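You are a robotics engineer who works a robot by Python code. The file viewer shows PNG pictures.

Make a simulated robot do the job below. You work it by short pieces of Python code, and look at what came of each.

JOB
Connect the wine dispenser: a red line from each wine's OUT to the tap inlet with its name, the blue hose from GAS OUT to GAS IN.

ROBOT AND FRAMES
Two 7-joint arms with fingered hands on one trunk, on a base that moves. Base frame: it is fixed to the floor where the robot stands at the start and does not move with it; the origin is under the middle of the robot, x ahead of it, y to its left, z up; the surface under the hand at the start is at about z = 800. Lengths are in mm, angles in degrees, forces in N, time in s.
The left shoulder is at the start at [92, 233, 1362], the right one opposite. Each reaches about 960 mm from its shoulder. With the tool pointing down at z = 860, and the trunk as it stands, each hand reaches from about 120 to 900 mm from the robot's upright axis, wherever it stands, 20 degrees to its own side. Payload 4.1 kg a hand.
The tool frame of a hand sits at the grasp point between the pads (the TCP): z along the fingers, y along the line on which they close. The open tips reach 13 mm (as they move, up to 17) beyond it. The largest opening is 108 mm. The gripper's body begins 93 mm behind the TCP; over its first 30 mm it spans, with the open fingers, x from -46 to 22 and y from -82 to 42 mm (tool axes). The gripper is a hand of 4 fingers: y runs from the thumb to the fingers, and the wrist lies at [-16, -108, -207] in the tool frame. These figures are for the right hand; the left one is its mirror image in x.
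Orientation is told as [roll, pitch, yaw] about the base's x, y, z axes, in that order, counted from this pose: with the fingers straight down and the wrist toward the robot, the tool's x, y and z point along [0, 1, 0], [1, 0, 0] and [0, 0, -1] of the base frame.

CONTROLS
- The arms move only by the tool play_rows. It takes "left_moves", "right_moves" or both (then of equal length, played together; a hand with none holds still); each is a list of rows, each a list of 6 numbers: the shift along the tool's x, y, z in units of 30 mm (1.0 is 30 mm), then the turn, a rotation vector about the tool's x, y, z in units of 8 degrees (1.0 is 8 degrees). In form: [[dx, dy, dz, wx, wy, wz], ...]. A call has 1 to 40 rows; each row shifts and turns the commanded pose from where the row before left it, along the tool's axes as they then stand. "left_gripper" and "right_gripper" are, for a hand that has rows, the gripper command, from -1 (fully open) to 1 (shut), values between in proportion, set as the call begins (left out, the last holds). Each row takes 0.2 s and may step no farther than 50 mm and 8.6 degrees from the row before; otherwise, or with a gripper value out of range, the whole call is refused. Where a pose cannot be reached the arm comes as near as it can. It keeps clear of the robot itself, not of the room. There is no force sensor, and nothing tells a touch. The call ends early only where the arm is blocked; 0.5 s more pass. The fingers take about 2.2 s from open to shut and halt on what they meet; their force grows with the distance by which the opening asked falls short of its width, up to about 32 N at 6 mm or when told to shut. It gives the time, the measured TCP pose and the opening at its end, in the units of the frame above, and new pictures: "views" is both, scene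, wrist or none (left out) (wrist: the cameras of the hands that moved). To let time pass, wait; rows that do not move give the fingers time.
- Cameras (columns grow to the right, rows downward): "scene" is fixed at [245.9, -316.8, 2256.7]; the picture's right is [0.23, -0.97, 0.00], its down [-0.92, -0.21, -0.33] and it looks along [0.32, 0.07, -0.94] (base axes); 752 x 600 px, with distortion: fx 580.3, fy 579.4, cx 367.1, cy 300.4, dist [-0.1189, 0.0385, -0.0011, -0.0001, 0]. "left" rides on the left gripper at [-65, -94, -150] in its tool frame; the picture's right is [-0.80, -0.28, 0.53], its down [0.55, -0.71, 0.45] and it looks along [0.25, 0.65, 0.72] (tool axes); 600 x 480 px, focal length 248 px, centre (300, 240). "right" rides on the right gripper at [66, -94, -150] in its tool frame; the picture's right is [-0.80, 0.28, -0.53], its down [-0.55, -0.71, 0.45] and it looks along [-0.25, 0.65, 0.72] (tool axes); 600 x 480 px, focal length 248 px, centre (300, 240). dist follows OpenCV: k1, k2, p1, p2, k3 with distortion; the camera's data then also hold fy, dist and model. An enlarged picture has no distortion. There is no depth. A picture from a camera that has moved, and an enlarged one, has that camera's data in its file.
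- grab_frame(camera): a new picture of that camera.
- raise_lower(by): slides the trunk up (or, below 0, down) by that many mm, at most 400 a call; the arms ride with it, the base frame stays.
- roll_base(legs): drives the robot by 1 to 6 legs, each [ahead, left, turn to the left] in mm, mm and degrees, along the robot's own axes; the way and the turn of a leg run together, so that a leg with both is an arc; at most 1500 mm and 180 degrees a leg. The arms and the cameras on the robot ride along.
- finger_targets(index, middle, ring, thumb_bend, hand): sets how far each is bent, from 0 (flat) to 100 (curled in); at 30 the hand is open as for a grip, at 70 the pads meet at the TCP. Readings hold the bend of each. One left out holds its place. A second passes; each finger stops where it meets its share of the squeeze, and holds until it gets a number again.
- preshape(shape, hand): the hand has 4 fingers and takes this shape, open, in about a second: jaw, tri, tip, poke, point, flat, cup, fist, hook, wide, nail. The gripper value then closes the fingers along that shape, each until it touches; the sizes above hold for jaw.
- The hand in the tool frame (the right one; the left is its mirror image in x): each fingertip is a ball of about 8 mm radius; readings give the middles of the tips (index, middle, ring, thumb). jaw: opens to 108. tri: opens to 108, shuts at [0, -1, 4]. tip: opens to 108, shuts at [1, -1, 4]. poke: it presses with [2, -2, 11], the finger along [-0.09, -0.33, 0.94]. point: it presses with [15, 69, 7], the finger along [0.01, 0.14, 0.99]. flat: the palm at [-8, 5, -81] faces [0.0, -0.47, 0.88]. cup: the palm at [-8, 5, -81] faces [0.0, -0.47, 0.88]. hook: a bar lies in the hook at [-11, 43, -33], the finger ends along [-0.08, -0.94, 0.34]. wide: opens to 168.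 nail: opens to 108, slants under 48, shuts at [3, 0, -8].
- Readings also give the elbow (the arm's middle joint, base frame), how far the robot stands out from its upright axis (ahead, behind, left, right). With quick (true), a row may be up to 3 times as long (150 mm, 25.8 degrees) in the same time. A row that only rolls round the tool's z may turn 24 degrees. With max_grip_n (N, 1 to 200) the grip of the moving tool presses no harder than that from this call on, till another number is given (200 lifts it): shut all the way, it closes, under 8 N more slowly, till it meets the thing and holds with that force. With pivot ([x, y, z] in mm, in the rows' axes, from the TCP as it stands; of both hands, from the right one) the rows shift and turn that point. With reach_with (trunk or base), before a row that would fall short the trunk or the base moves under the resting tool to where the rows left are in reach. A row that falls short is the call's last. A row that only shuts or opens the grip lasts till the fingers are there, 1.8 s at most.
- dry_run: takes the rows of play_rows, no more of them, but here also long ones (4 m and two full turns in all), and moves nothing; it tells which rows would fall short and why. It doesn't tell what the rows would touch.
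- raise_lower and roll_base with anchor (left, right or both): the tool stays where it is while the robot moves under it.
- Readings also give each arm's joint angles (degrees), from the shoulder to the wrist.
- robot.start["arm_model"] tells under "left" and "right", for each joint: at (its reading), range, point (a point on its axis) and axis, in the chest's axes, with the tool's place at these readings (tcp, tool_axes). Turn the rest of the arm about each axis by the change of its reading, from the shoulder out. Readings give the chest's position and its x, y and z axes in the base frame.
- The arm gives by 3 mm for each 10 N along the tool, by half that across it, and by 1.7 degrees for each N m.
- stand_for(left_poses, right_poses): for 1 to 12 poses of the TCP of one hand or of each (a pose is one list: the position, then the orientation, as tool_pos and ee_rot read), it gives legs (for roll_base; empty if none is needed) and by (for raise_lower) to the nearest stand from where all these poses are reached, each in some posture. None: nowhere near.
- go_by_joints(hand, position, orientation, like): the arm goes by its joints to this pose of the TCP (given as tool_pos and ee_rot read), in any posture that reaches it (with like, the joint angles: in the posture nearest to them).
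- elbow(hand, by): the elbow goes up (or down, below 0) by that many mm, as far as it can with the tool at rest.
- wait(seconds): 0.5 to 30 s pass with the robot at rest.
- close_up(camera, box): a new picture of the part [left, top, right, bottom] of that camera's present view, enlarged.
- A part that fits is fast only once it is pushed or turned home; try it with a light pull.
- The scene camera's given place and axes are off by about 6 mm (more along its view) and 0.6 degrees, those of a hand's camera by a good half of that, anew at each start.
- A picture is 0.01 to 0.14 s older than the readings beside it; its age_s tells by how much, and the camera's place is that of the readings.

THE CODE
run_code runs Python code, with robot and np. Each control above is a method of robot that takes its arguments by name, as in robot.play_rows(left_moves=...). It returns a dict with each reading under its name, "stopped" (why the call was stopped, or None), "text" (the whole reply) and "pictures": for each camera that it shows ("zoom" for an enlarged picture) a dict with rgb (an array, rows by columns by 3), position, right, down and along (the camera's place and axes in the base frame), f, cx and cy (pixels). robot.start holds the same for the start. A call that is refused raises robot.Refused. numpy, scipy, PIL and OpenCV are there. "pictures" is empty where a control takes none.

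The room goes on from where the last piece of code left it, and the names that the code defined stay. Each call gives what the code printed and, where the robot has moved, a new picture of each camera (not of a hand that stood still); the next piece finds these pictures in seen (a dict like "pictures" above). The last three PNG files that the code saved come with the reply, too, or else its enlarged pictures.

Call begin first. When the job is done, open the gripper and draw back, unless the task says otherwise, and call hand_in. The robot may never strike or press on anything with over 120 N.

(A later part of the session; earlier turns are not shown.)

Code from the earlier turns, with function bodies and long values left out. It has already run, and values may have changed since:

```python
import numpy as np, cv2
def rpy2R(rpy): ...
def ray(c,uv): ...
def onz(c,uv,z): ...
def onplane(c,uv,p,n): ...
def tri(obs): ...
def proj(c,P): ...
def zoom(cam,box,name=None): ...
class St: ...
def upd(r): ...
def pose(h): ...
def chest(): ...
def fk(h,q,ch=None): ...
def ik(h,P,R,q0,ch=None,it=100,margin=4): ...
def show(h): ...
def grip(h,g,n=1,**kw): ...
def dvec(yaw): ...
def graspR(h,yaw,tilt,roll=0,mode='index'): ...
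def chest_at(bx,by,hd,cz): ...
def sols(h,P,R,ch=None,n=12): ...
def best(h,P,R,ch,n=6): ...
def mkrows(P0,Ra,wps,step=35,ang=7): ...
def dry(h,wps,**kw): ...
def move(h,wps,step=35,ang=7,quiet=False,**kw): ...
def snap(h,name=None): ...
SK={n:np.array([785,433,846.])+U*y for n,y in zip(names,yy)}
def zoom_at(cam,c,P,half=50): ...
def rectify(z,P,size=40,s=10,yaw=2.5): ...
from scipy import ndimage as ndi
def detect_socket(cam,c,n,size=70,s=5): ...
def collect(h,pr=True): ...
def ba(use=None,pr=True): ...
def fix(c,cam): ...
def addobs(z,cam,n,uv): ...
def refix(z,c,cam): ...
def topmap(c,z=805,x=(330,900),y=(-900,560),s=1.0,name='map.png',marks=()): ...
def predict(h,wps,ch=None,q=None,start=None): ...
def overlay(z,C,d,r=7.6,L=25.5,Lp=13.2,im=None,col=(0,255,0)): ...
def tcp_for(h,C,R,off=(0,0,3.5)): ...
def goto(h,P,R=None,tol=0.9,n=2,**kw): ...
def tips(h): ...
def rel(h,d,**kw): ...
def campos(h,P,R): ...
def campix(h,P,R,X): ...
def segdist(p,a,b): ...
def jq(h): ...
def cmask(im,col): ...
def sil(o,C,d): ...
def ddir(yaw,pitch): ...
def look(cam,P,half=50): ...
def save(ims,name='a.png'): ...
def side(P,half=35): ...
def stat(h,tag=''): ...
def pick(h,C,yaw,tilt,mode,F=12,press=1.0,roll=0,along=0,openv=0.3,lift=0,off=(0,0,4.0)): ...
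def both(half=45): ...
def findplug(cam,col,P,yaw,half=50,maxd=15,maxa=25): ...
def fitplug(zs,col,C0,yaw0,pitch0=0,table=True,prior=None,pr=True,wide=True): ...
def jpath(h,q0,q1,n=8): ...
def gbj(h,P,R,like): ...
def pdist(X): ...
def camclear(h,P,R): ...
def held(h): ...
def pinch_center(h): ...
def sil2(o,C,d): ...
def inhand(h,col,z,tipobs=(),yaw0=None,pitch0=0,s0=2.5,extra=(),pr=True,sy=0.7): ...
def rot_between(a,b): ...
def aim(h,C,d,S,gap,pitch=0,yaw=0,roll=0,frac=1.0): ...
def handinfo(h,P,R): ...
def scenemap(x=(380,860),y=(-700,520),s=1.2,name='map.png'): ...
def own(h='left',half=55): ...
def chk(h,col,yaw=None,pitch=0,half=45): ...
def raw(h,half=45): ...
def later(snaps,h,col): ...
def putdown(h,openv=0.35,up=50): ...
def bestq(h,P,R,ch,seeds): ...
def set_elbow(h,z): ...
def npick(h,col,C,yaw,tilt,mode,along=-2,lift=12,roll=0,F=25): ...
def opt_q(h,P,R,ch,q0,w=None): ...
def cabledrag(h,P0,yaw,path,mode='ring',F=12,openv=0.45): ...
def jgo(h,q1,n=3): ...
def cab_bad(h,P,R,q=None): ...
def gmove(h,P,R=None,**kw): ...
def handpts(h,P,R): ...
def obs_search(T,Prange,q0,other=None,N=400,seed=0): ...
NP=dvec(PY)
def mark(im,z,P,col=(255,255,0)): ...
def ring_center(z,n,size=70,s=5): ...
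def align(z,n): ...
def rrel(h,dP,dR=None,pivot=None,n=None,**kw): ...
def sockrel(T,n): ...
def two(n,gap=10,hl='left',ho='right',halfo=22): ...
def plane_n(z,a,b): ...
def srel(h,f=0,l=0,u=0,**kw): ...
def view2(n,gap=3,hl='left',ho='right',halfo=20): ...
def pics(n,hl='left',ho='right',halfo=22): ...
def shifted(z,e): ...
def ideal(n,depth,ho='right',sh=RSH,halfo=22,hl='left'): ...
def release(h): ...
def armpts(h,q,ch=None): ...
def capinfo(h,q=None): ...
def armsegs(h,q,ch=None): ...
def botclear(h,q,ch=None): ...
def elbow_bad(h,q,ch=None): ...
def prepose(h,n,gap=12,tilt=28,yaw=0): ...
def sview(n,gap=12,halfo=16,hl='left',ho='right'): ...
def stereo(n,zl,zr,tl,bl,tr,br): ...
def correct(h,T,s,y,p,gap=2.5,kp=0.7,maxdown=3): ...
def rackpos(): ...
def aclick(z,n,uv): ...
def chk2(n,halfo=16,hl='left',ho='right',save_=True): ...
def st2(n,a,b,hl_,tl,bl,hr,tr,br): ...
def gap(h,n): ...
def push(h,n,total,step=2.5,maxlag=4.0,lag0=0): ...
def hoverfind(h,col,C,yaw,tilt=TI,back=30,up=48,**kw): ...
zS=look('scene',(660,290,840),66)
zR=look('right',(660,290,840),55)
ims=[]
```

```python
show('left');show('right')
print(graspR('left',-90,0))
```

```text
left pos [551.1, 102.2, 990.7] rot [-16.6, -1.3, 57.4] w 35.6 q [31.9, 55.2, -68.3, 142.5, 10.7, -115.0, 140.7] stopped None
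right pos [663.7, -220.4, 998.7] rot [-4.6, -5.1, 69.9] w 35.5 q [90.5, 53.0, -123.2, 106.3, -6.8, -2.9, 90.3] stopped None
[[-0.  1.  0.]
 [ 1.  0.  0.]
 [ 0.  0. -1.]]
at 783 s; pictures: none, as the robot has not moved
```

```python
R0=graspR('left',-90,0)
predict('left',[((600,150,980),graspR('left',-60,0)),((600,280,950),R0),((610,290,870),R0)])
gmove('left',(600,150,980),graspR('left',-60,0))
gmove('left',(600,270,950),R0)
upd(robot.preshape(shape='tip',hand='left')); grip('left',0.4,n=7)
zL=look('left',(615,290,865),90); zR=look('right',(615,290,865),90)
save([zL['rgb'],zR['rgb']])
```

```text
pred [600. 150. 980.] e 0.000 q [ 38.  65. -67. 133.  22. -92. 107.] elb [ 337.  408. 1216.] wr [ 498.  110. 1187.]
  pred [600. 280. 950.] e 0.000 q [ 29.  87. -68. 121.  20. -39.  80.] elb [ 241.  466. 1312.] wr [ 492.  296. 1157.]
  pred [610. 290. 870.] e 0.000 q [ 24.  78. -68. 109.  13. -34.  81.] elb [ 250.  454. 1250.] wr [ 502.  306. 1077.]
left at [599.4 149.8 980.8] err [-0.6 -0.2  0.8] w 35.6 q [ 40.  67. -70. 134.  23. -91. 109.] elb [336.7, 411.1, 1227.3] bot 563 t 785.2
Traceback (most recent call last):
  File "code98", line 4, in <module>
    gmove('left',(600,270,950),R0)
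    ~~~~~^^^^^^^^^^^^^^^^^^^^^^^^^
  File "code62", line 14, in gmove
    return _g(h,P,R,**kw)
  File "code41", line 17, in gmove
    raise RuntimeError('GUARD %s seg %d/%d bot %d %s elb %s e %.3f q %s'%(h,i,n,bc,eb,fk(h,qn)[2][3].round(),e,qn.round()))
RuntimeError: GUARD left seg 2/2 bot 714 wall elb [ 247.  464. 1312.] e 0.000 q [ 32.  87. -71. 122.  19. -40.  82.]
at 786 s; pictures: scene, left
```

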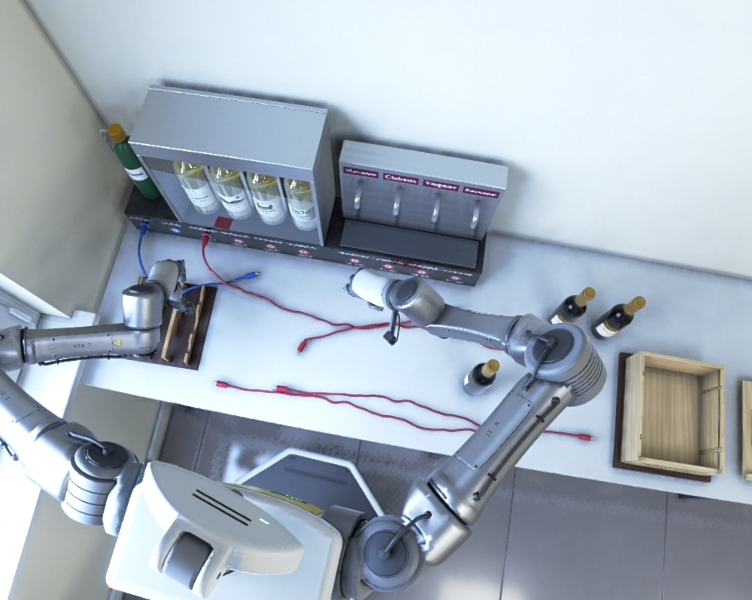

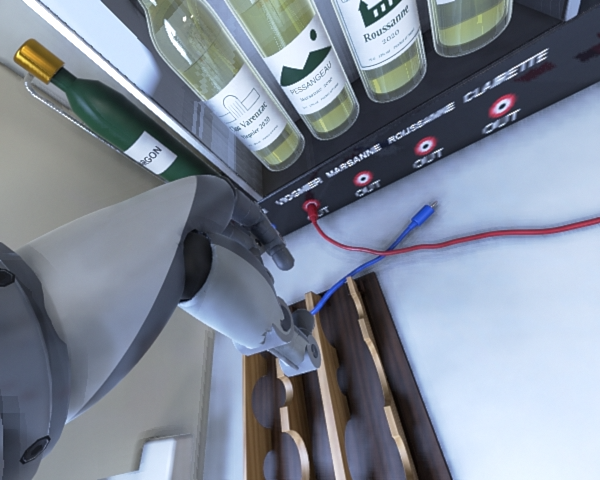

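```python
set_elbow('left',1160)
predict('left',[((600,270,950),R0),((610,290,870),R0)])
```

```text
elbow [229.1, 422.9, 1158.6] [ 12.  63. -37. 129.  20. -77.  73.]
  pred [600. 270. 950.] e 0.000 q [  7.  73. -34. 122.  29. -54.  57.] elb [ 199.  453. 1209.] wr [ 492.  286. 1157.]
  pred [610. 290. 870.] e 0.000 q [  6.  65. -38. 110.  24. -46.  53.] elb [ 198.  433. 1162.] wr [ 502.  306. 1077.]
at 788 s; pictures: scene
```

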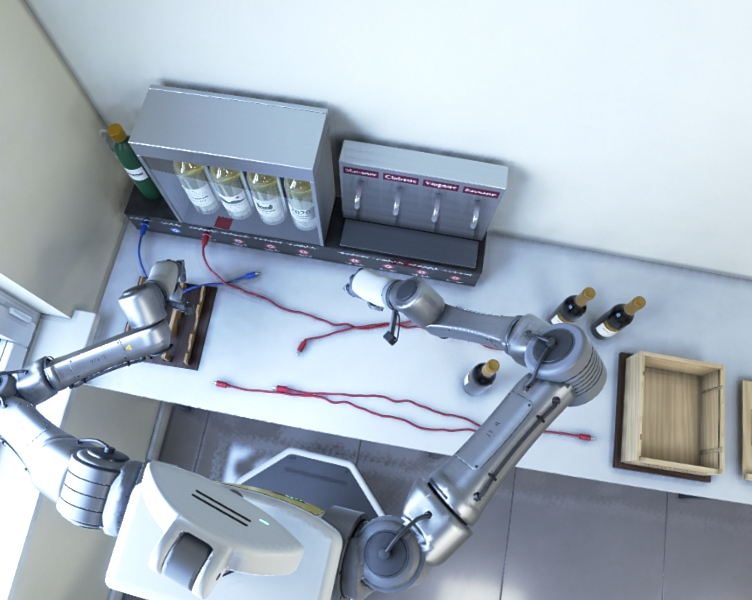

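```python
set_elbow('left',1100)
gmove('left',(600,270,940),R0)
upd(robot.preshape(shape='tip',hand='left')); grip('left',0.4,n=7)
zL=look('left',(615,290,865),90); zR=look('right',(615,290,865),90)
save([zL['rgb'],zR['rgb']])
```

```text
elbow [214.0, 381.7, 1094.9] [  7.  52. -26. 129.  18. -83.  62.]
left at [602.3 270.7 939.2] err [ 2.3  0.7 -0.8] w 35.6 q [  1.  61. -22. 122.  30. -61.  44.] elb [177.1, 422.0, 1142.1] bot 715 t 789.7
at 794 s; pictures: scene, left, a.png
```

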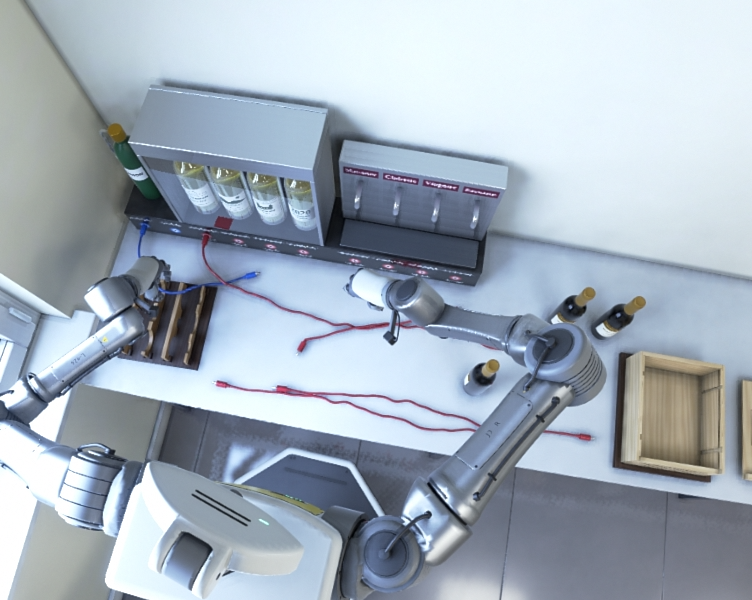

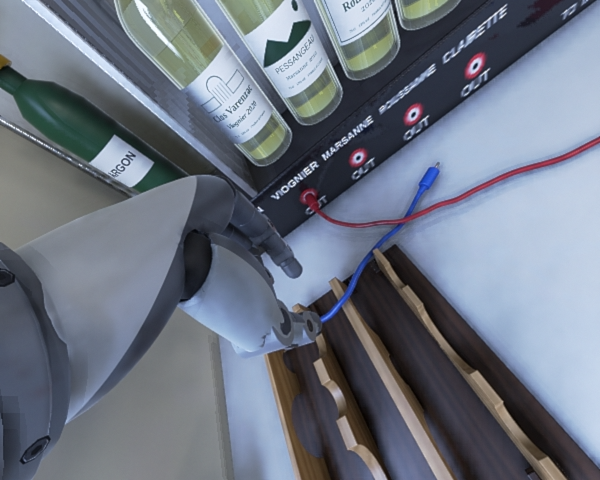

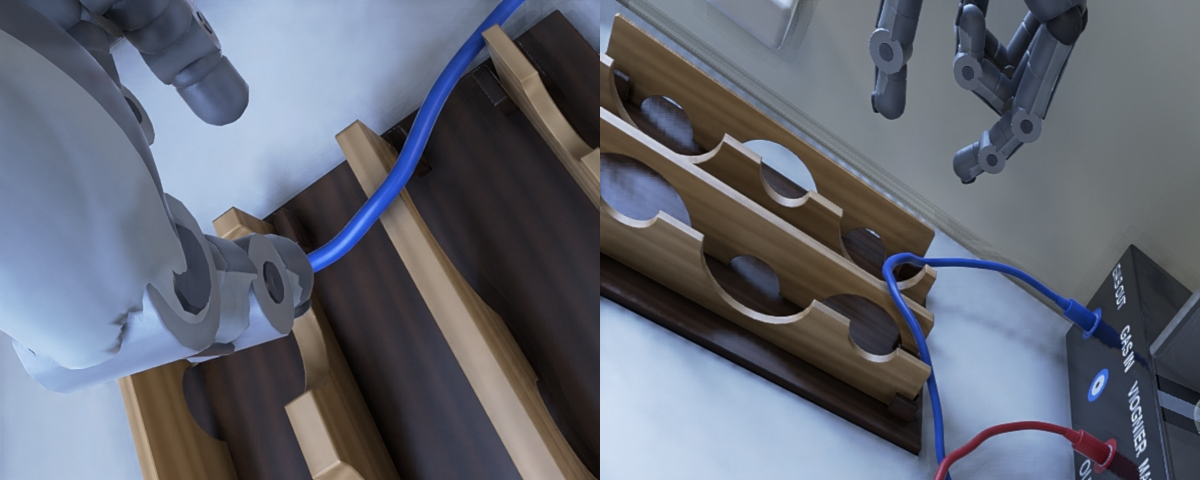

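```python
zS=look('scene',(615,290,865),90)
def onray_match(z0,uv,others,col='blue',zr=(800,900)):
    sds=[]
    for z in others:
        m=cmask(z['rgb'],col); sds.append(ndi.distance_transform_edt(~m)-ndi.distance_transform_edt(m))
    best=None
    for zz in np.arange(zr[0],zr[1],0.25):
        X=onz(z0,uv,zz); c=0;cs=[]
        for z,s in zip(others,sds):
            u=proj(z,X)[0]-.5; k=np.dot(X-z['position'],z['along'])/z['f']
            e=ndi.map_coordinates(s,[[u[1]],[u[0]]],order=1,mode='nearest')[0]*k; c+=e;cs.append(round(e,1))
        if best is None or c<best[0]: best=(c,X,cs)
    return best
for uv in [(316,262),(340,245),(360,224),(380,201),(405,168),(425,120)]:
    print(uv,onray_match(zL,uv,[zR,zS]),onray_match(zL,uv,[zR])[1])
save([zS['rgb']])
```

```text
(316, 262) (np.float64(-7.2988949210180465), array([618.4, 298.1, 837.2]), [np.float64(-3.6), np.float64(-3.7)]) [617.5 297.3 839.2]
(340, 245) (np.float64(-6.582584108028271), array([616.8, 285.9, 843. ]), [np.float64(-3.1), np.float64(-3.5)]) [615.9 285.2 845. ]
(360, 224) (np.float64(-6.224236643371588), array([617.5, 275.5, 847.5]), [np.float64(-3.4), np.float64(-2.8)]) [617.3 275.3 848. ]
(380, 201) (np.float64(-5.3338064533701885), array([619.6, 265.6, 850.2]), [np.float64(-3.2), np.float64(-2.2)]) [614.  262.4 862.2]
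(405, 168) (np.float64(-5.203827717054882), array([625.4, 253.9, 849.2]), [np.float64(-2.5), np.float64(-2.7)]) [614.3 248.9 872. ]
(425, 120) (np.float64(-5.930460815098797), array([636.1, 241. , 849.2]), [np.float64(-3.0), np.float64(-3.0)]) [636.1 241.  849.2]
at 794 s; pictures: a.png
```

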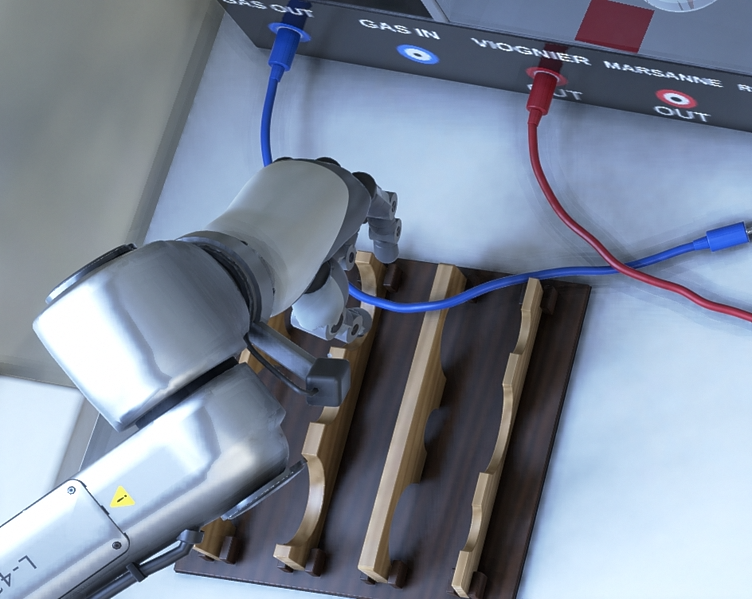

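```python
print('rib3 far corner',tri([(zL,(357,120)),(zS,(458,265))]),tri([(zL,(336,134)),(zS,(438,263))]))
print('rib2 far corner',tri([(zL,(233,207)),(zS,(372,252))]))
print('rib2 tooth',tri([(zL,(308,391)),(zS,(346,348))]),tri([(zL,(286,405)),(zR,(836-600,210))]))
for zz in (835,847):
  print(zz,[onz(zL,uv,zz).round() for uv in [(357,120),(336,134),(233,207),(213,220),(308,391),(286,405),(400,195),(375,205),(495,25),(482,33)]])
```

```text
rib3 far corner (array([655.9, 264. , 837.3]), [0.5, 0.5]) (array([650.7, 271.7, 847.1]), [1.0, 1.0])
rib2 far corner (array([650.7, 319.8, 840.4]), [0.3, 0.3])
rib2 tooth (array([589.5, 325. , 816.7]), [0.1, 0.1]) (array([579.6, 321.8, 842. ]), [1.7, 1.7])
835 [array([658., 265., 835.]), array([657., 274., 835.]), array([654., 322., 835.]), array([654., 332., 835.]), array([584., 317., 835.]), array([583., 326., 835.]), array([625., 263., 835.]), array([626., 272., 835.]), array([661., 207., 835.]), array([661., 212., 835.])]
847 [array([650., 262., 847.]), array([650., 271., 847.]), array([647., 316., 847.]), array([647., 325., 847.]), array([580., 311., 847.]), array([580., 320., 847.]), array([619., 260., 847.]), array([621., 269., 847.]), array([654., 206., 847.]), array([654., 211., 847.])]
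at 794 s; pictures: none, as the robot has not moved
```

```python
for uv in [(412,150),(420,130),(432,104),(448,80),(465,56),(490,24),(510,3)]:
    b=onray_match(zL,uv,[zR,zS],zr=(802,862)); print(uv,b[1],b[2],onray_match(zL,uv,[zR],zr=(802,862))[1],onray_match(zL,uv,[zS],zr=(802,862))[1])
print('rib4 far top',tri([(zL,(495,26)),(zS,(538,279))]))
```

```text
(412, 150) [629.8 249.4 848.5] [np.float64(-2.7), np.float64(-3.0)] [629.8 249.4 848.5] [640.3 253.6 827.8]
(420, 130) [634.4 244.1 848.5] [np.float64(-3.0), np.float64(-3.1)] [634.4 244.1 848.5] [641.2 246.4 835.5]
(432, 104) [640.5 236.8 847.8] [np.float64(-2.8), np.float64(-3.3)] [640.5 236.8 847.8] [645.6 238.2 838.5]
(448, 80) [645.  228.4 847.8] [np.float64(-3.1), np.float64(-2.3)] [645.  228.4 847.8] [652.7 230.  834. ]
(465, 56) [651.4 220.  844. ] [np.float64(-2.6), np.float64(-2.7)] [651.4 220.  844. ] [654.8 220.5 838.2]
(490, 24) [663.5 207.9 832.8] [np.float64(-3.2), np.float64(-3.1)] [663.5 207.9 832.8] [662.9 207.9 833.8]
(510, 3) [667.8 198.3 830.5] [np.float64(-3.1), np.float64(-3.3)] [684.5 198.  803.5] [667.8 198.3 830.5]
rib4 far top (array([656. , 206.9, 843. ]), [0.4, 0.4])
at 794 s; pictures: none, as the robot has not moved
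```

```python
Rh=graspR('left',-55,0)
gmove('left',(640,238,885),Rh); grip('left',0.52,n=5)
zL2=look('left',(640,238,850),55); zR2=look('right',(640,238,850),55); zS2=look('scene',(640,238,850),55)
print(tips('left')[1].round(1))
save([zL2['rgb'],zR2['rgb']])
for uv in [(412,150),(420,130),(432,104),(448,80),(465,56)]:
    b=onray_match(zL,uv,[zR2,zL2,zS],zr=(802,862)); print(uv,b[1],b[2],onray_match(zL,uv,[zL2],zr=(802,862))[1])
```

```text
left at [640.4 238.6 883.1] err [ 0.4  0.6 -1.9] w 30.0 q [ 10.  40. -28. 110.   5. -84.  71.] elb [232.0, 324.9, 1040.4] bot 631 t 796.3
[[656.8 250.  880.2]
 [632.4 243.6 934.8]
 [619.3 255.8 943.7]
 [621.8 227.4 880.1]]
(412, 150) [640.8 253.8 826.8] [np.float64(7.2), np.float64(-2.4), np.float64(-3.7)] [653.3 258.7 802. ]
(420, 130) [638.8 245.6 840. ] [np.float64(1.1), np.float64(-2.7), np.float64(-3.7)] [647.8 248.7 823. ]
(432, 104) [640.5 236.8 847.8] [np.float64(-3.0), np.float64(-2.9), np.float64(-3.3)] [644.2 237.8 841. ]
(448, 80) [645.1 228.5 847.5] [np.float64(-3.1), np.float64(-2.0), np.float64(-2.3)] [651.9 229.8 835.5]
(465, 56) [651.8 220.1 843.2] [np.float64(-2.7), np.float64(-2.1), np.float64(-2.8)] [656.1 220.7 836. ]
at 798 s; pictures: scene, left, a.png
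```

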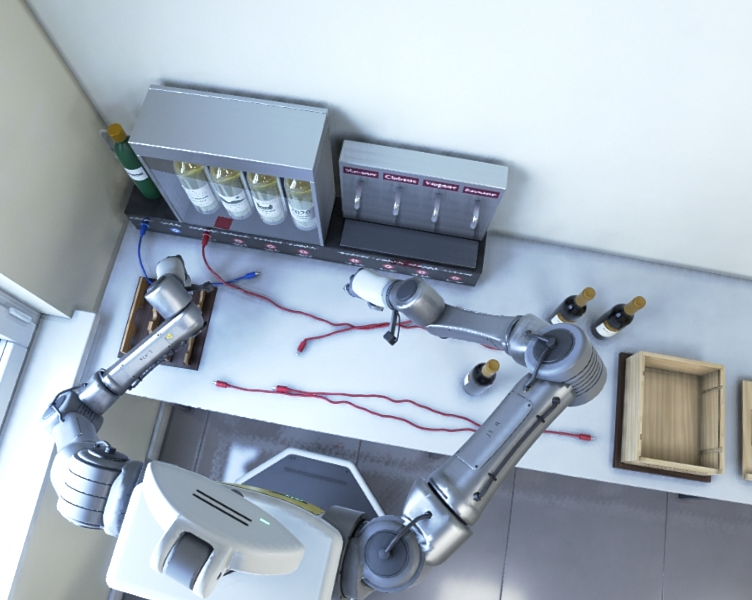

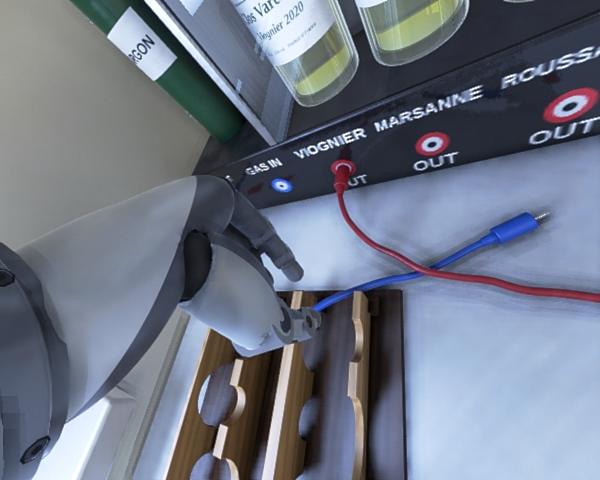

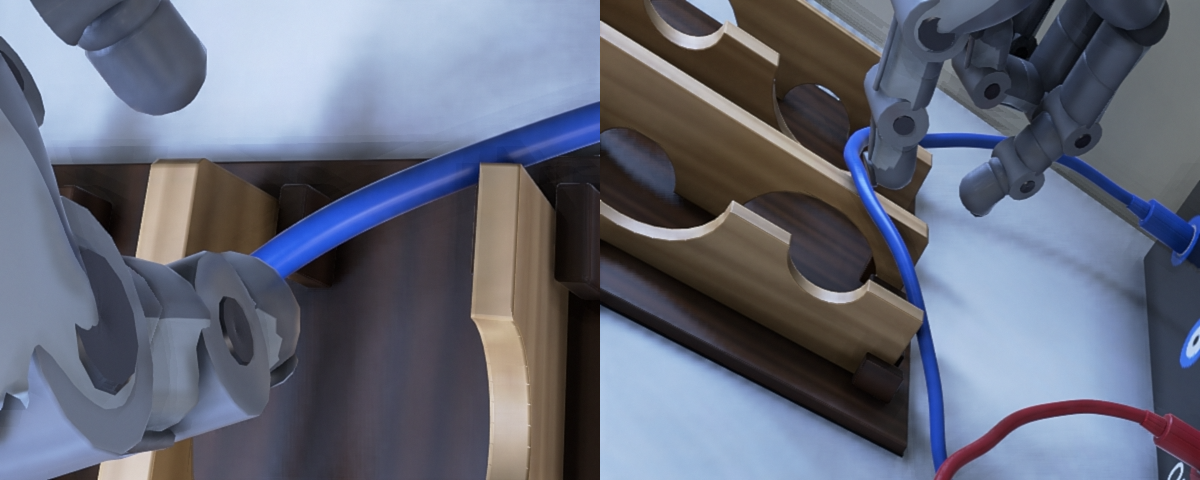

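```python
goto('left',(642,237,846),Rh,step=12)
a=look('left',(642,237,845),55)['rgb']
grip('left',1.0,n=8,max_grip_n=14); print('held',held('left'))
rel('left',[-10,14,22],n=3); print('held',held('left'))
b=look('right',(660,200,845),90)['rgb']
save([a,b])
```

```text
left at [641.9 237.5 846.2] err [-0.1  0.5  0.2] ang 0.3 w 27.0 q [  9.  38. -29. 105.   2. -79.  72.] elb [227.7, 315.3, 1031.5] t 798.9
held 12.8
held 12.8
at 803 s; pictures: scene, left, a.png
```

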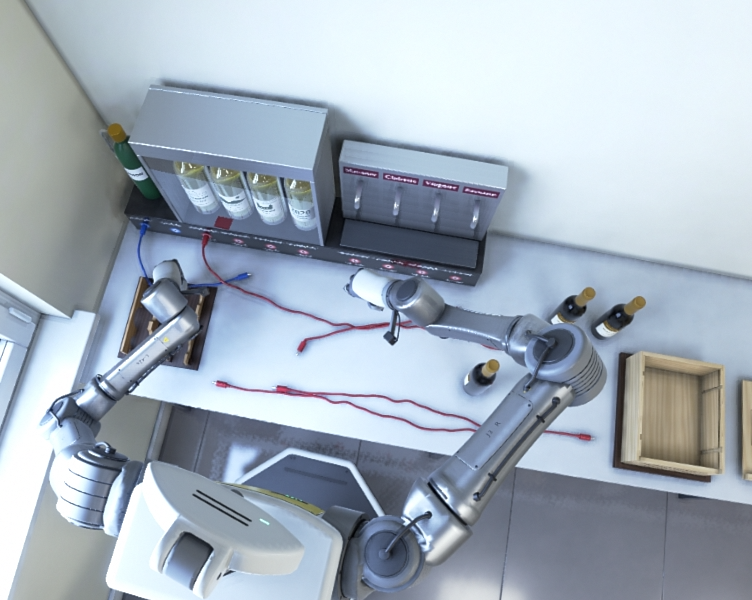

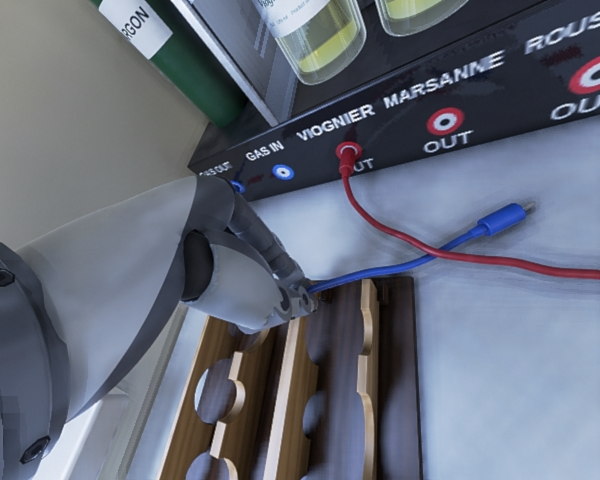

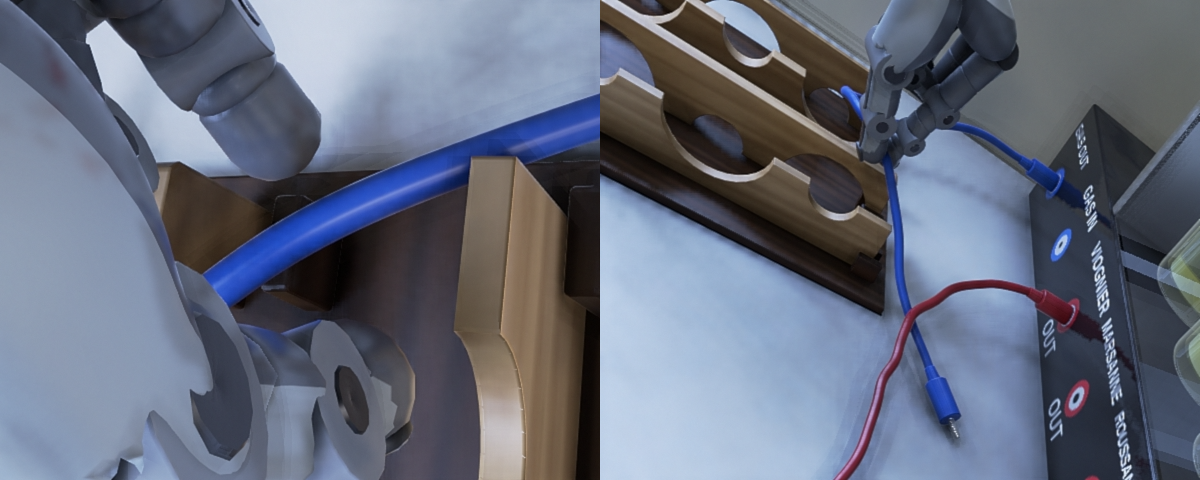

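```python
A=[]
for P in [(615,290,890),(600,325,905)]:
    gmove('left',P,Rh,step=12); print(held('left')); A.append(look('right',(660,220,845),120)['rgb'])
save(A)
```

```text
left at [615.3 291.  891. ] err [0.3 1.  1. ] w 0.0 q [  4.  46. -23. 112.   9. -80.  69.] elb [198.2, 356.5, 1061.2] bot 682 t 804.4
12.8
left at [601.  325.  904.8] err [ 1.   0.  -0.2] w 0.0 q [  1.  49. -18. 115.  13. -78.  68.] elb [176.4, 373.8, 1077.1] bot 719 t 805.7
12.8
at 806 s; pictures: scene, left, a.png
```

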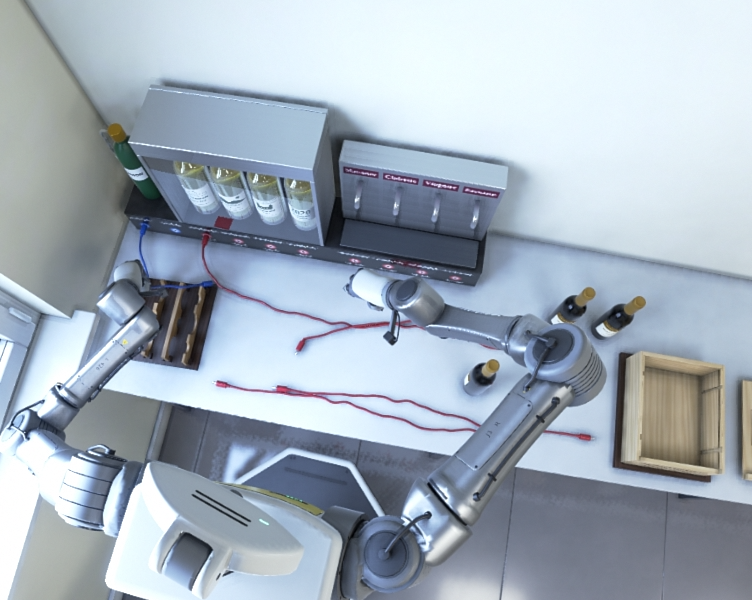

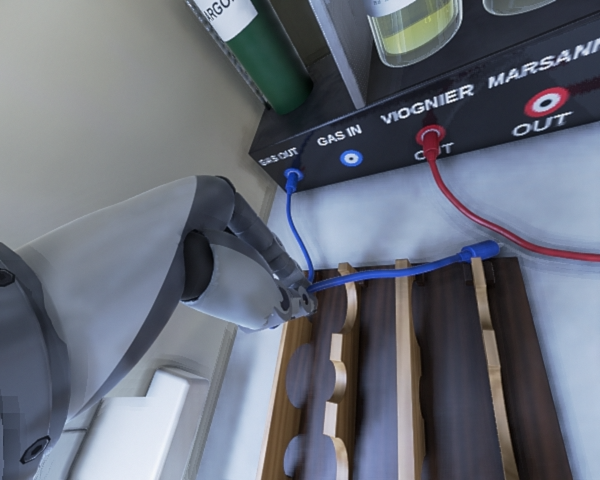

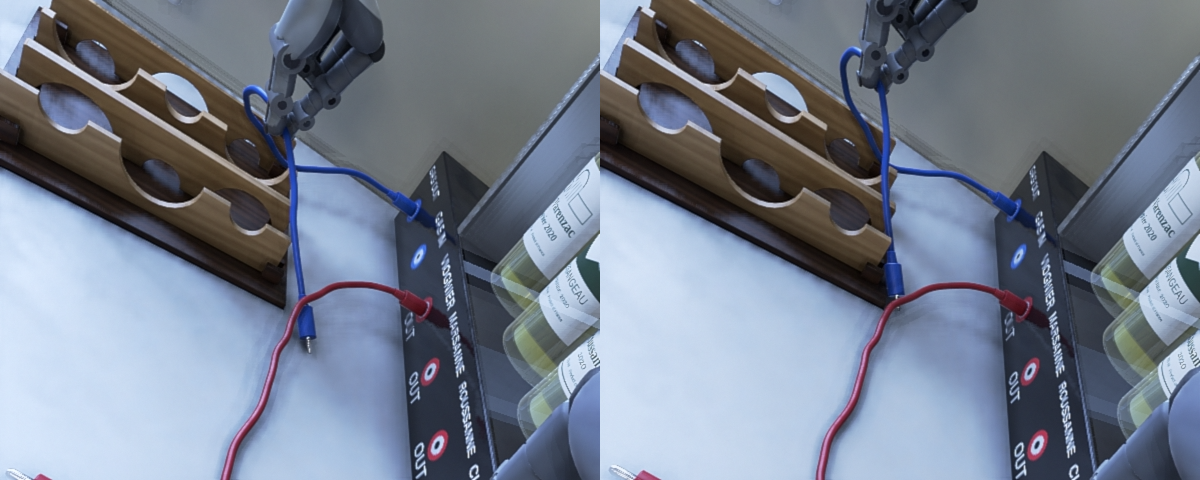

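```python
A=[]
set_elbow('left',1030)
gmove('left',(605,325,965),Rh,step=12); print(held('left')); A.append(look('right',(640,220,870),130)['rgb'])
gmove('left',(600,290,955),graspR('left',-85,0),step=12); print(held('left')); A.append(look('right',(640,220,870),130)['rgb'])
save(A)
```

```text
elbow [174.0, 327.2, 1028.5] [  0.  39.  -9. 114.   9. -82.  56.]
left at [605.4 325.3 965.1] err [0.4 0.3 0.1] w 0.0 q [  4.  41.  -7. 119.  13. -91.  55.] elb [195.6, 338.6, 1046.9] bot 729 t 808.5
12.8
left at [600.  290.3 955.5] err [0.  0.3 0.5] w 0.0 q [ -1.  48.  -7. 122.  29. -74.  34.] elb [168.9, 372.6, 1073.0] bot 730 t 810.7
12.8
at 811 s; pictures: scene, left, a.png
```

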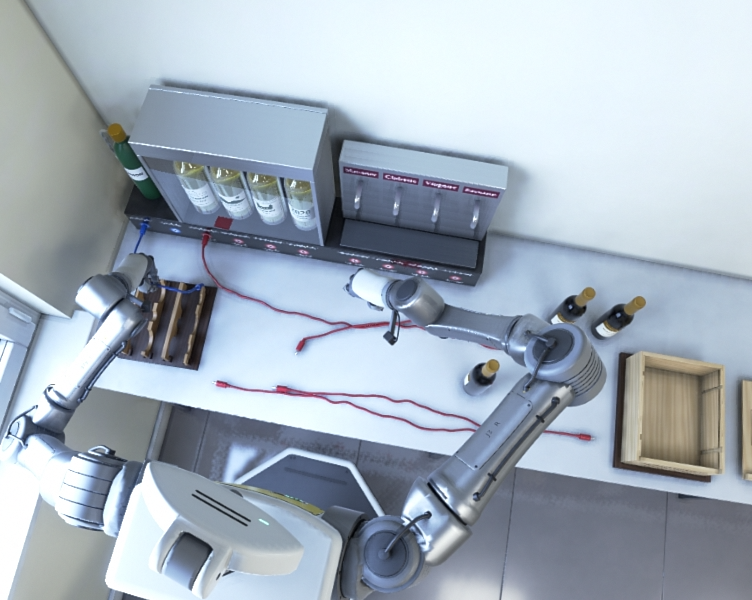

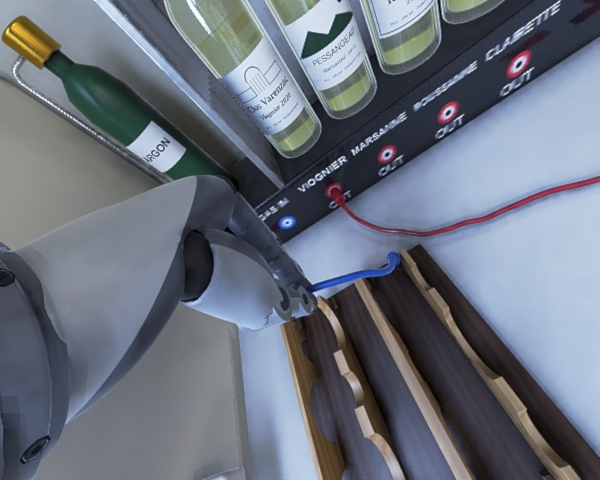

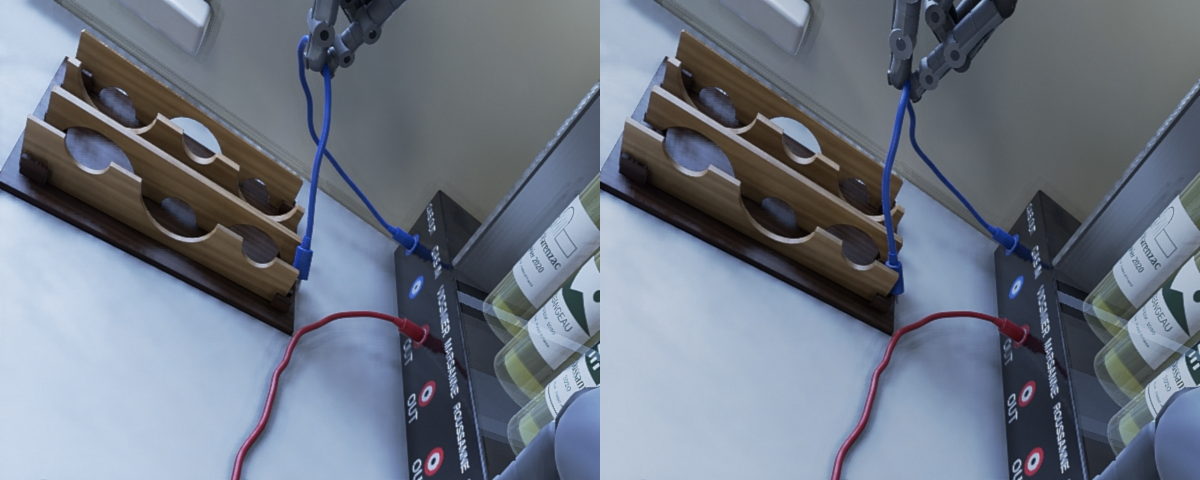

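```python
A=[]
gmove('left',(625,305,995),graspR('left',-90,15),step=12); print(held('left')); A.append(look('right',(640,220,890),140)['rgb'])
save(A)
```

```text
left at [624.3 304.9 994.9] err [-0.7 -0.1 -0.1] w 0.0 q [  2.  52.   3. 115.  56. -69.  25.] elb [183.4, 397.6, 1100.6] bot 788 t 813.0
12.8
at 813 s; pictures: scene, left, a.png
```

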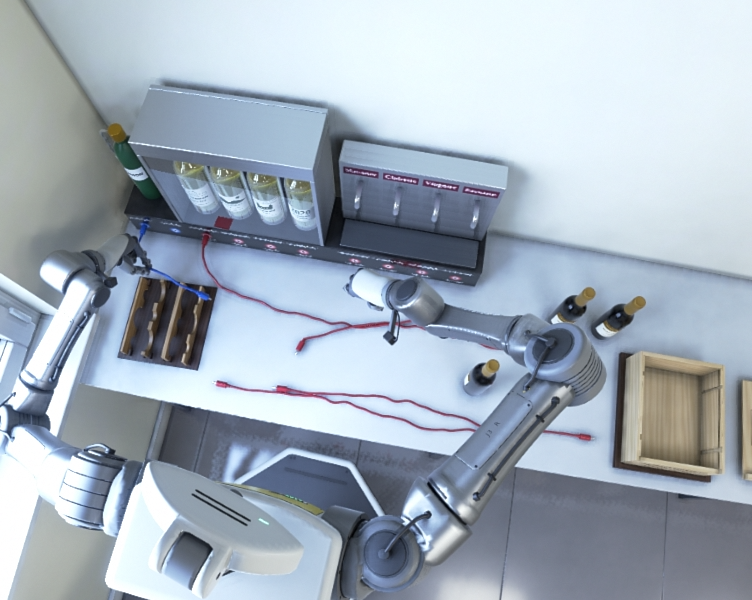

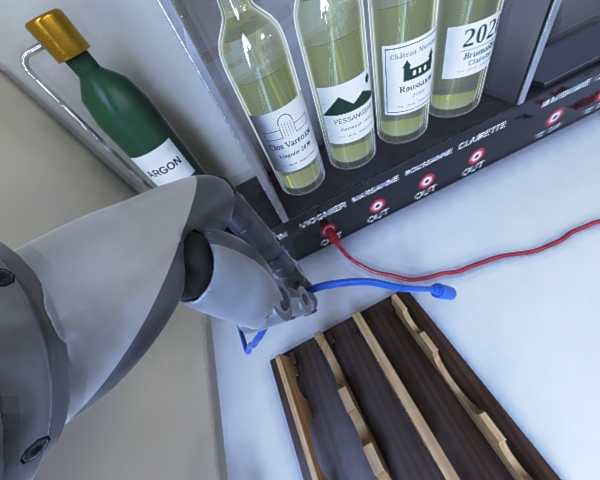

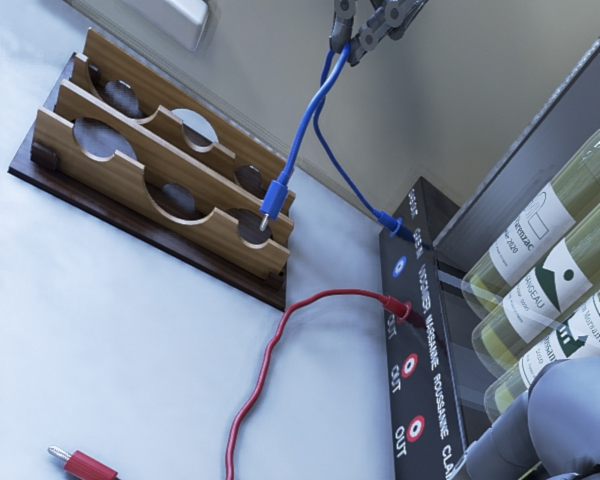

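```python
A=[]
gmove('left',(610,255,930),graspR('left',-88,12),step=15); print(held('left')); A.append(look('right',(620,180,850),140)['rgb'])
gmove('left',(608,238,862),graspR('left',-85,3),step=12); print(held('left')); A.append(look('right',(620,180,850),140)['rgb'])
save(A)
```

```text
left at [609.7 255.8 929.9] err [-0.3  0.8 -0.1] w 0.0 q [ -1.  45.  -5. 118.  40. -67.  30.] elb [161.7, 359.7, 1059.5] bot 728 t 817.5
12.8
left at [609.6 237.7 861.5] err [ 1.6 -0.3 -0.5] w 0.0 q [ -1.  37. -14. 113.  20. -66.  33.] elb [164.5, 315.8, 1025.6] bot 670 t 820.5
12.8
at 821 s; pictures: scene, left, a.png
```

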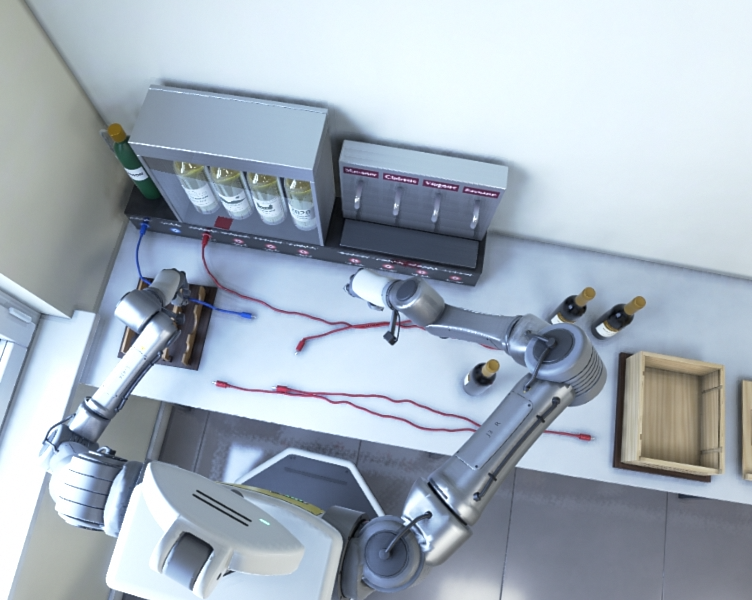

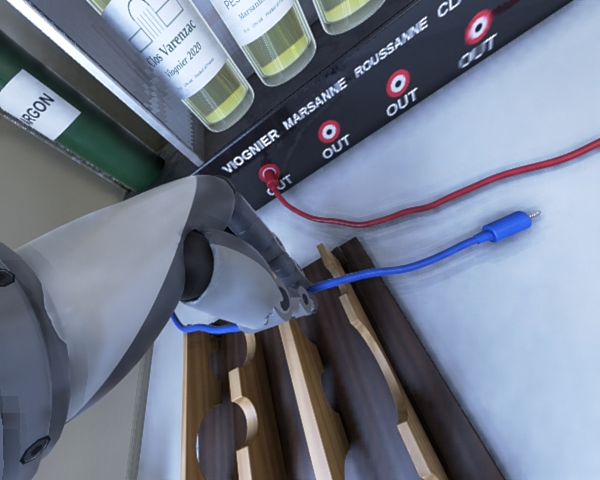

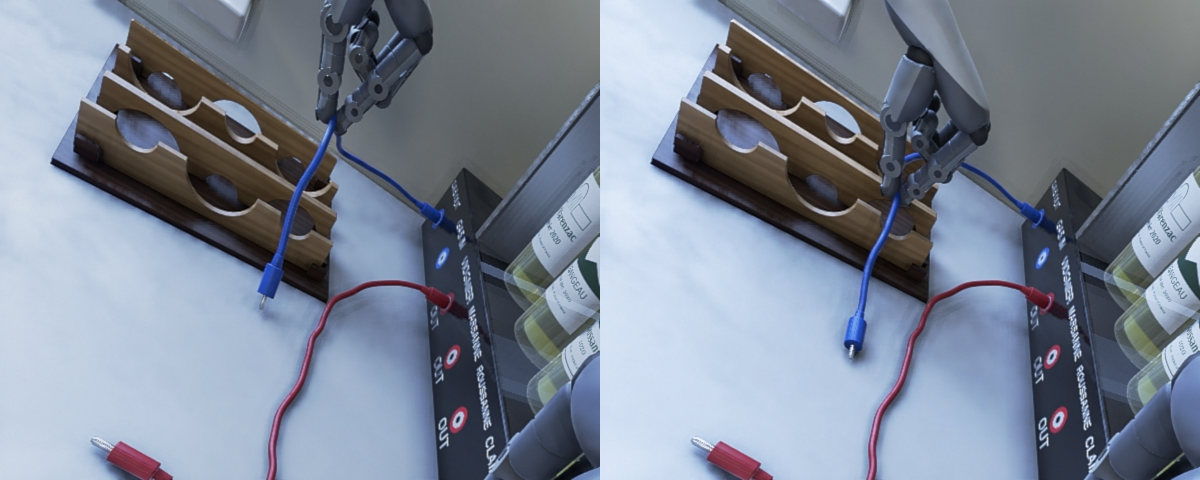

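```python
rel('left',[0,0,-8],n=2)
grip('left',0.5,n=7); rel('left',[0,0,60],n=3)
upd(robot.preshape(shape='nail',hand='left')); grip('left',0.35,n=7)
z=scenemap(x=(420,860),y=(-100,500),s=1.8)
```

```text
at 829 s; pictures: scene, left, map.png
```

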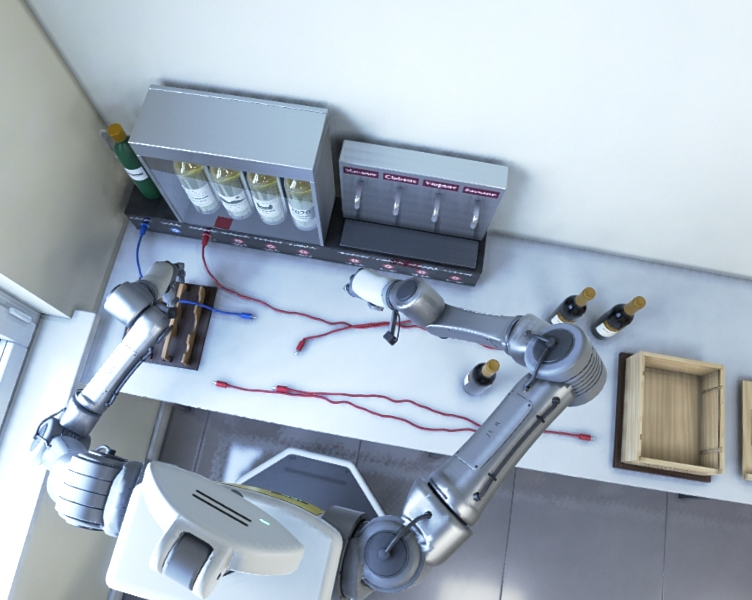

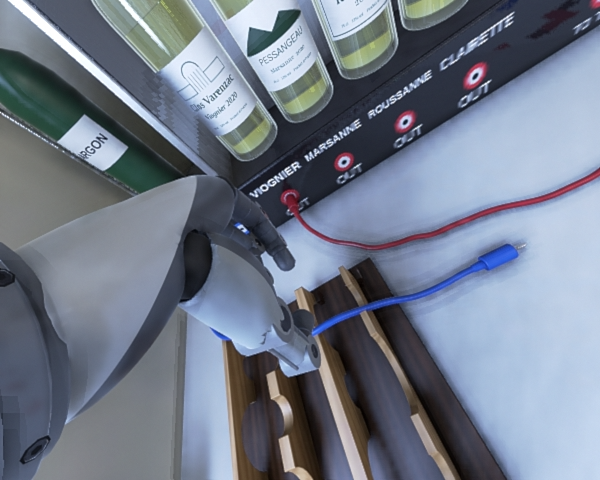

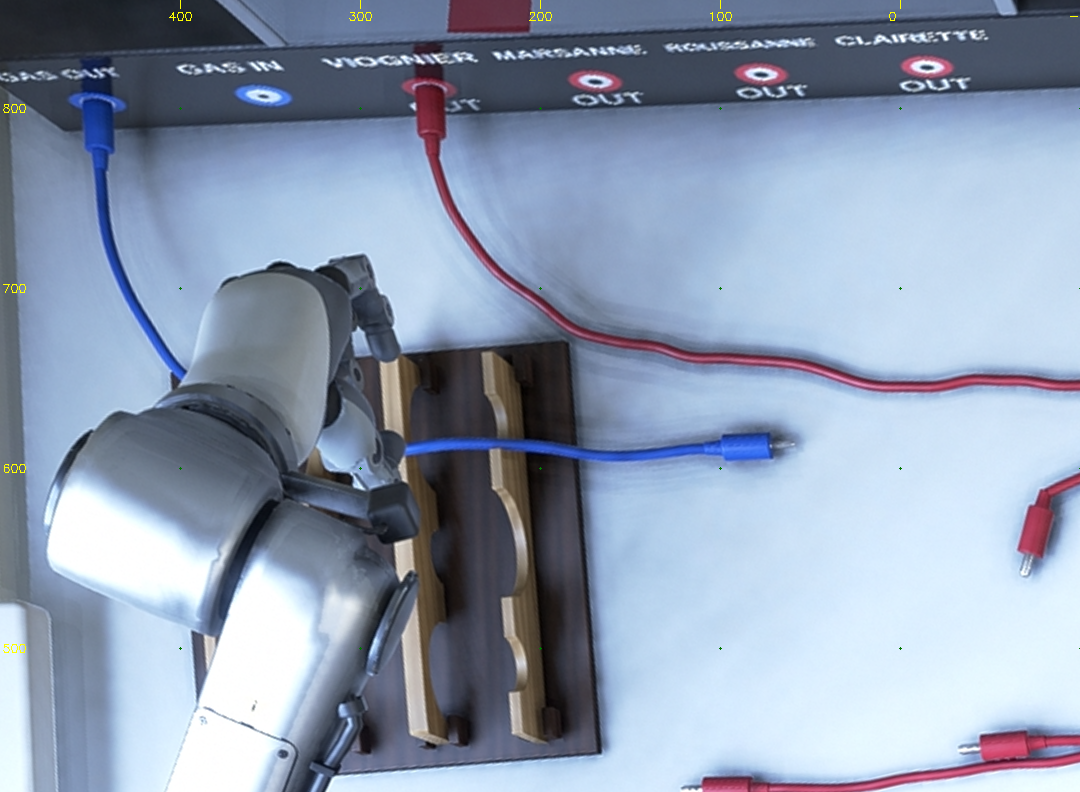

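```python
Ro=rpy2R([-10,-5,83])
gmove('right',(690,-170,930),Ro); gmove('right',(705,-125,885),Ro)
C,y,im=hoverfind('left','blue',(611,85),-88,tilt=22)
print(C,y); save([im,look('right',SK['gasin']-NP*10,40)['rgb']])
P,R=prepose('left','gasin',12,26,0)
predict('left',[((611,90,812),graspR('left',y,22)),((615,110,880),graspR('left',-85,22)),((660,230,900),graspR('left',-50,22)),((700,320,880),graspR('left',-10,24)),(P,R)])
```

```text
right at [ 691.7 -168.9  930.8] err [1.7 1.1 0.8] w 35.5 q [  81.   42. -117.   90.  -10.    5.   80.] elb [516.0, -530.6, 1325.1] bot 140 t 830.8
right at [ 705.5 -124.8  884.1] err [ 0.5  0.2 -0.9] w 35.5 q [  77.   33. -116.   80.   -8.    5.   78.] elb [525.9, -482.8, 1279.3] bot 132 t 832.3
left at [610.3 113.6 858.4] err [ 0.3 -1.4  2.1] w 34.1 q [ -1.  29. -16. 115.  28. -61.  35.] elb [164.4, 269.0, 992.8] bot 605 t 834.5
fit [610.4  84.5 808.3] yaw -86.5 pitch 0.0 inl 0.62
[610.4  84.5 808.3] -86.46997173720553
  pred [611.  90. 812.] e 0.000 q [ -1.  24. -18. 108.  22. -56.  35.] elb [163. 237. 978.] wr [497. 176. 998.]
  pred [615. 110. 880.] e 0.000 q [  0.  27. -15. 117.  25. -65.  38.] elb [174. 261. 989.] wr [ 499.  193. 1066.]
  pred [660. 230. 900.] e 0.000 q [  4.  20.  -3. 110.   4. -73.  59.] elb [198. 222. 976.] wr [ 518.  231. 1086.]
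  pred [700. 320. 880.] e 0.000 q [ 14.  11.   6.  90. -23. -76.  87.] elb [267. 162. 976.] wr [ 584.  231. 1062.]
  pred [755.3 336.6 835. ] e 0.000 q [ 23.  11.   7.  68. -30. -68. 103.] elb [324. 153. 998.] wr [ 650.  228. 1014.]
at 834 s; pictures: scene, right, left, a.png
```

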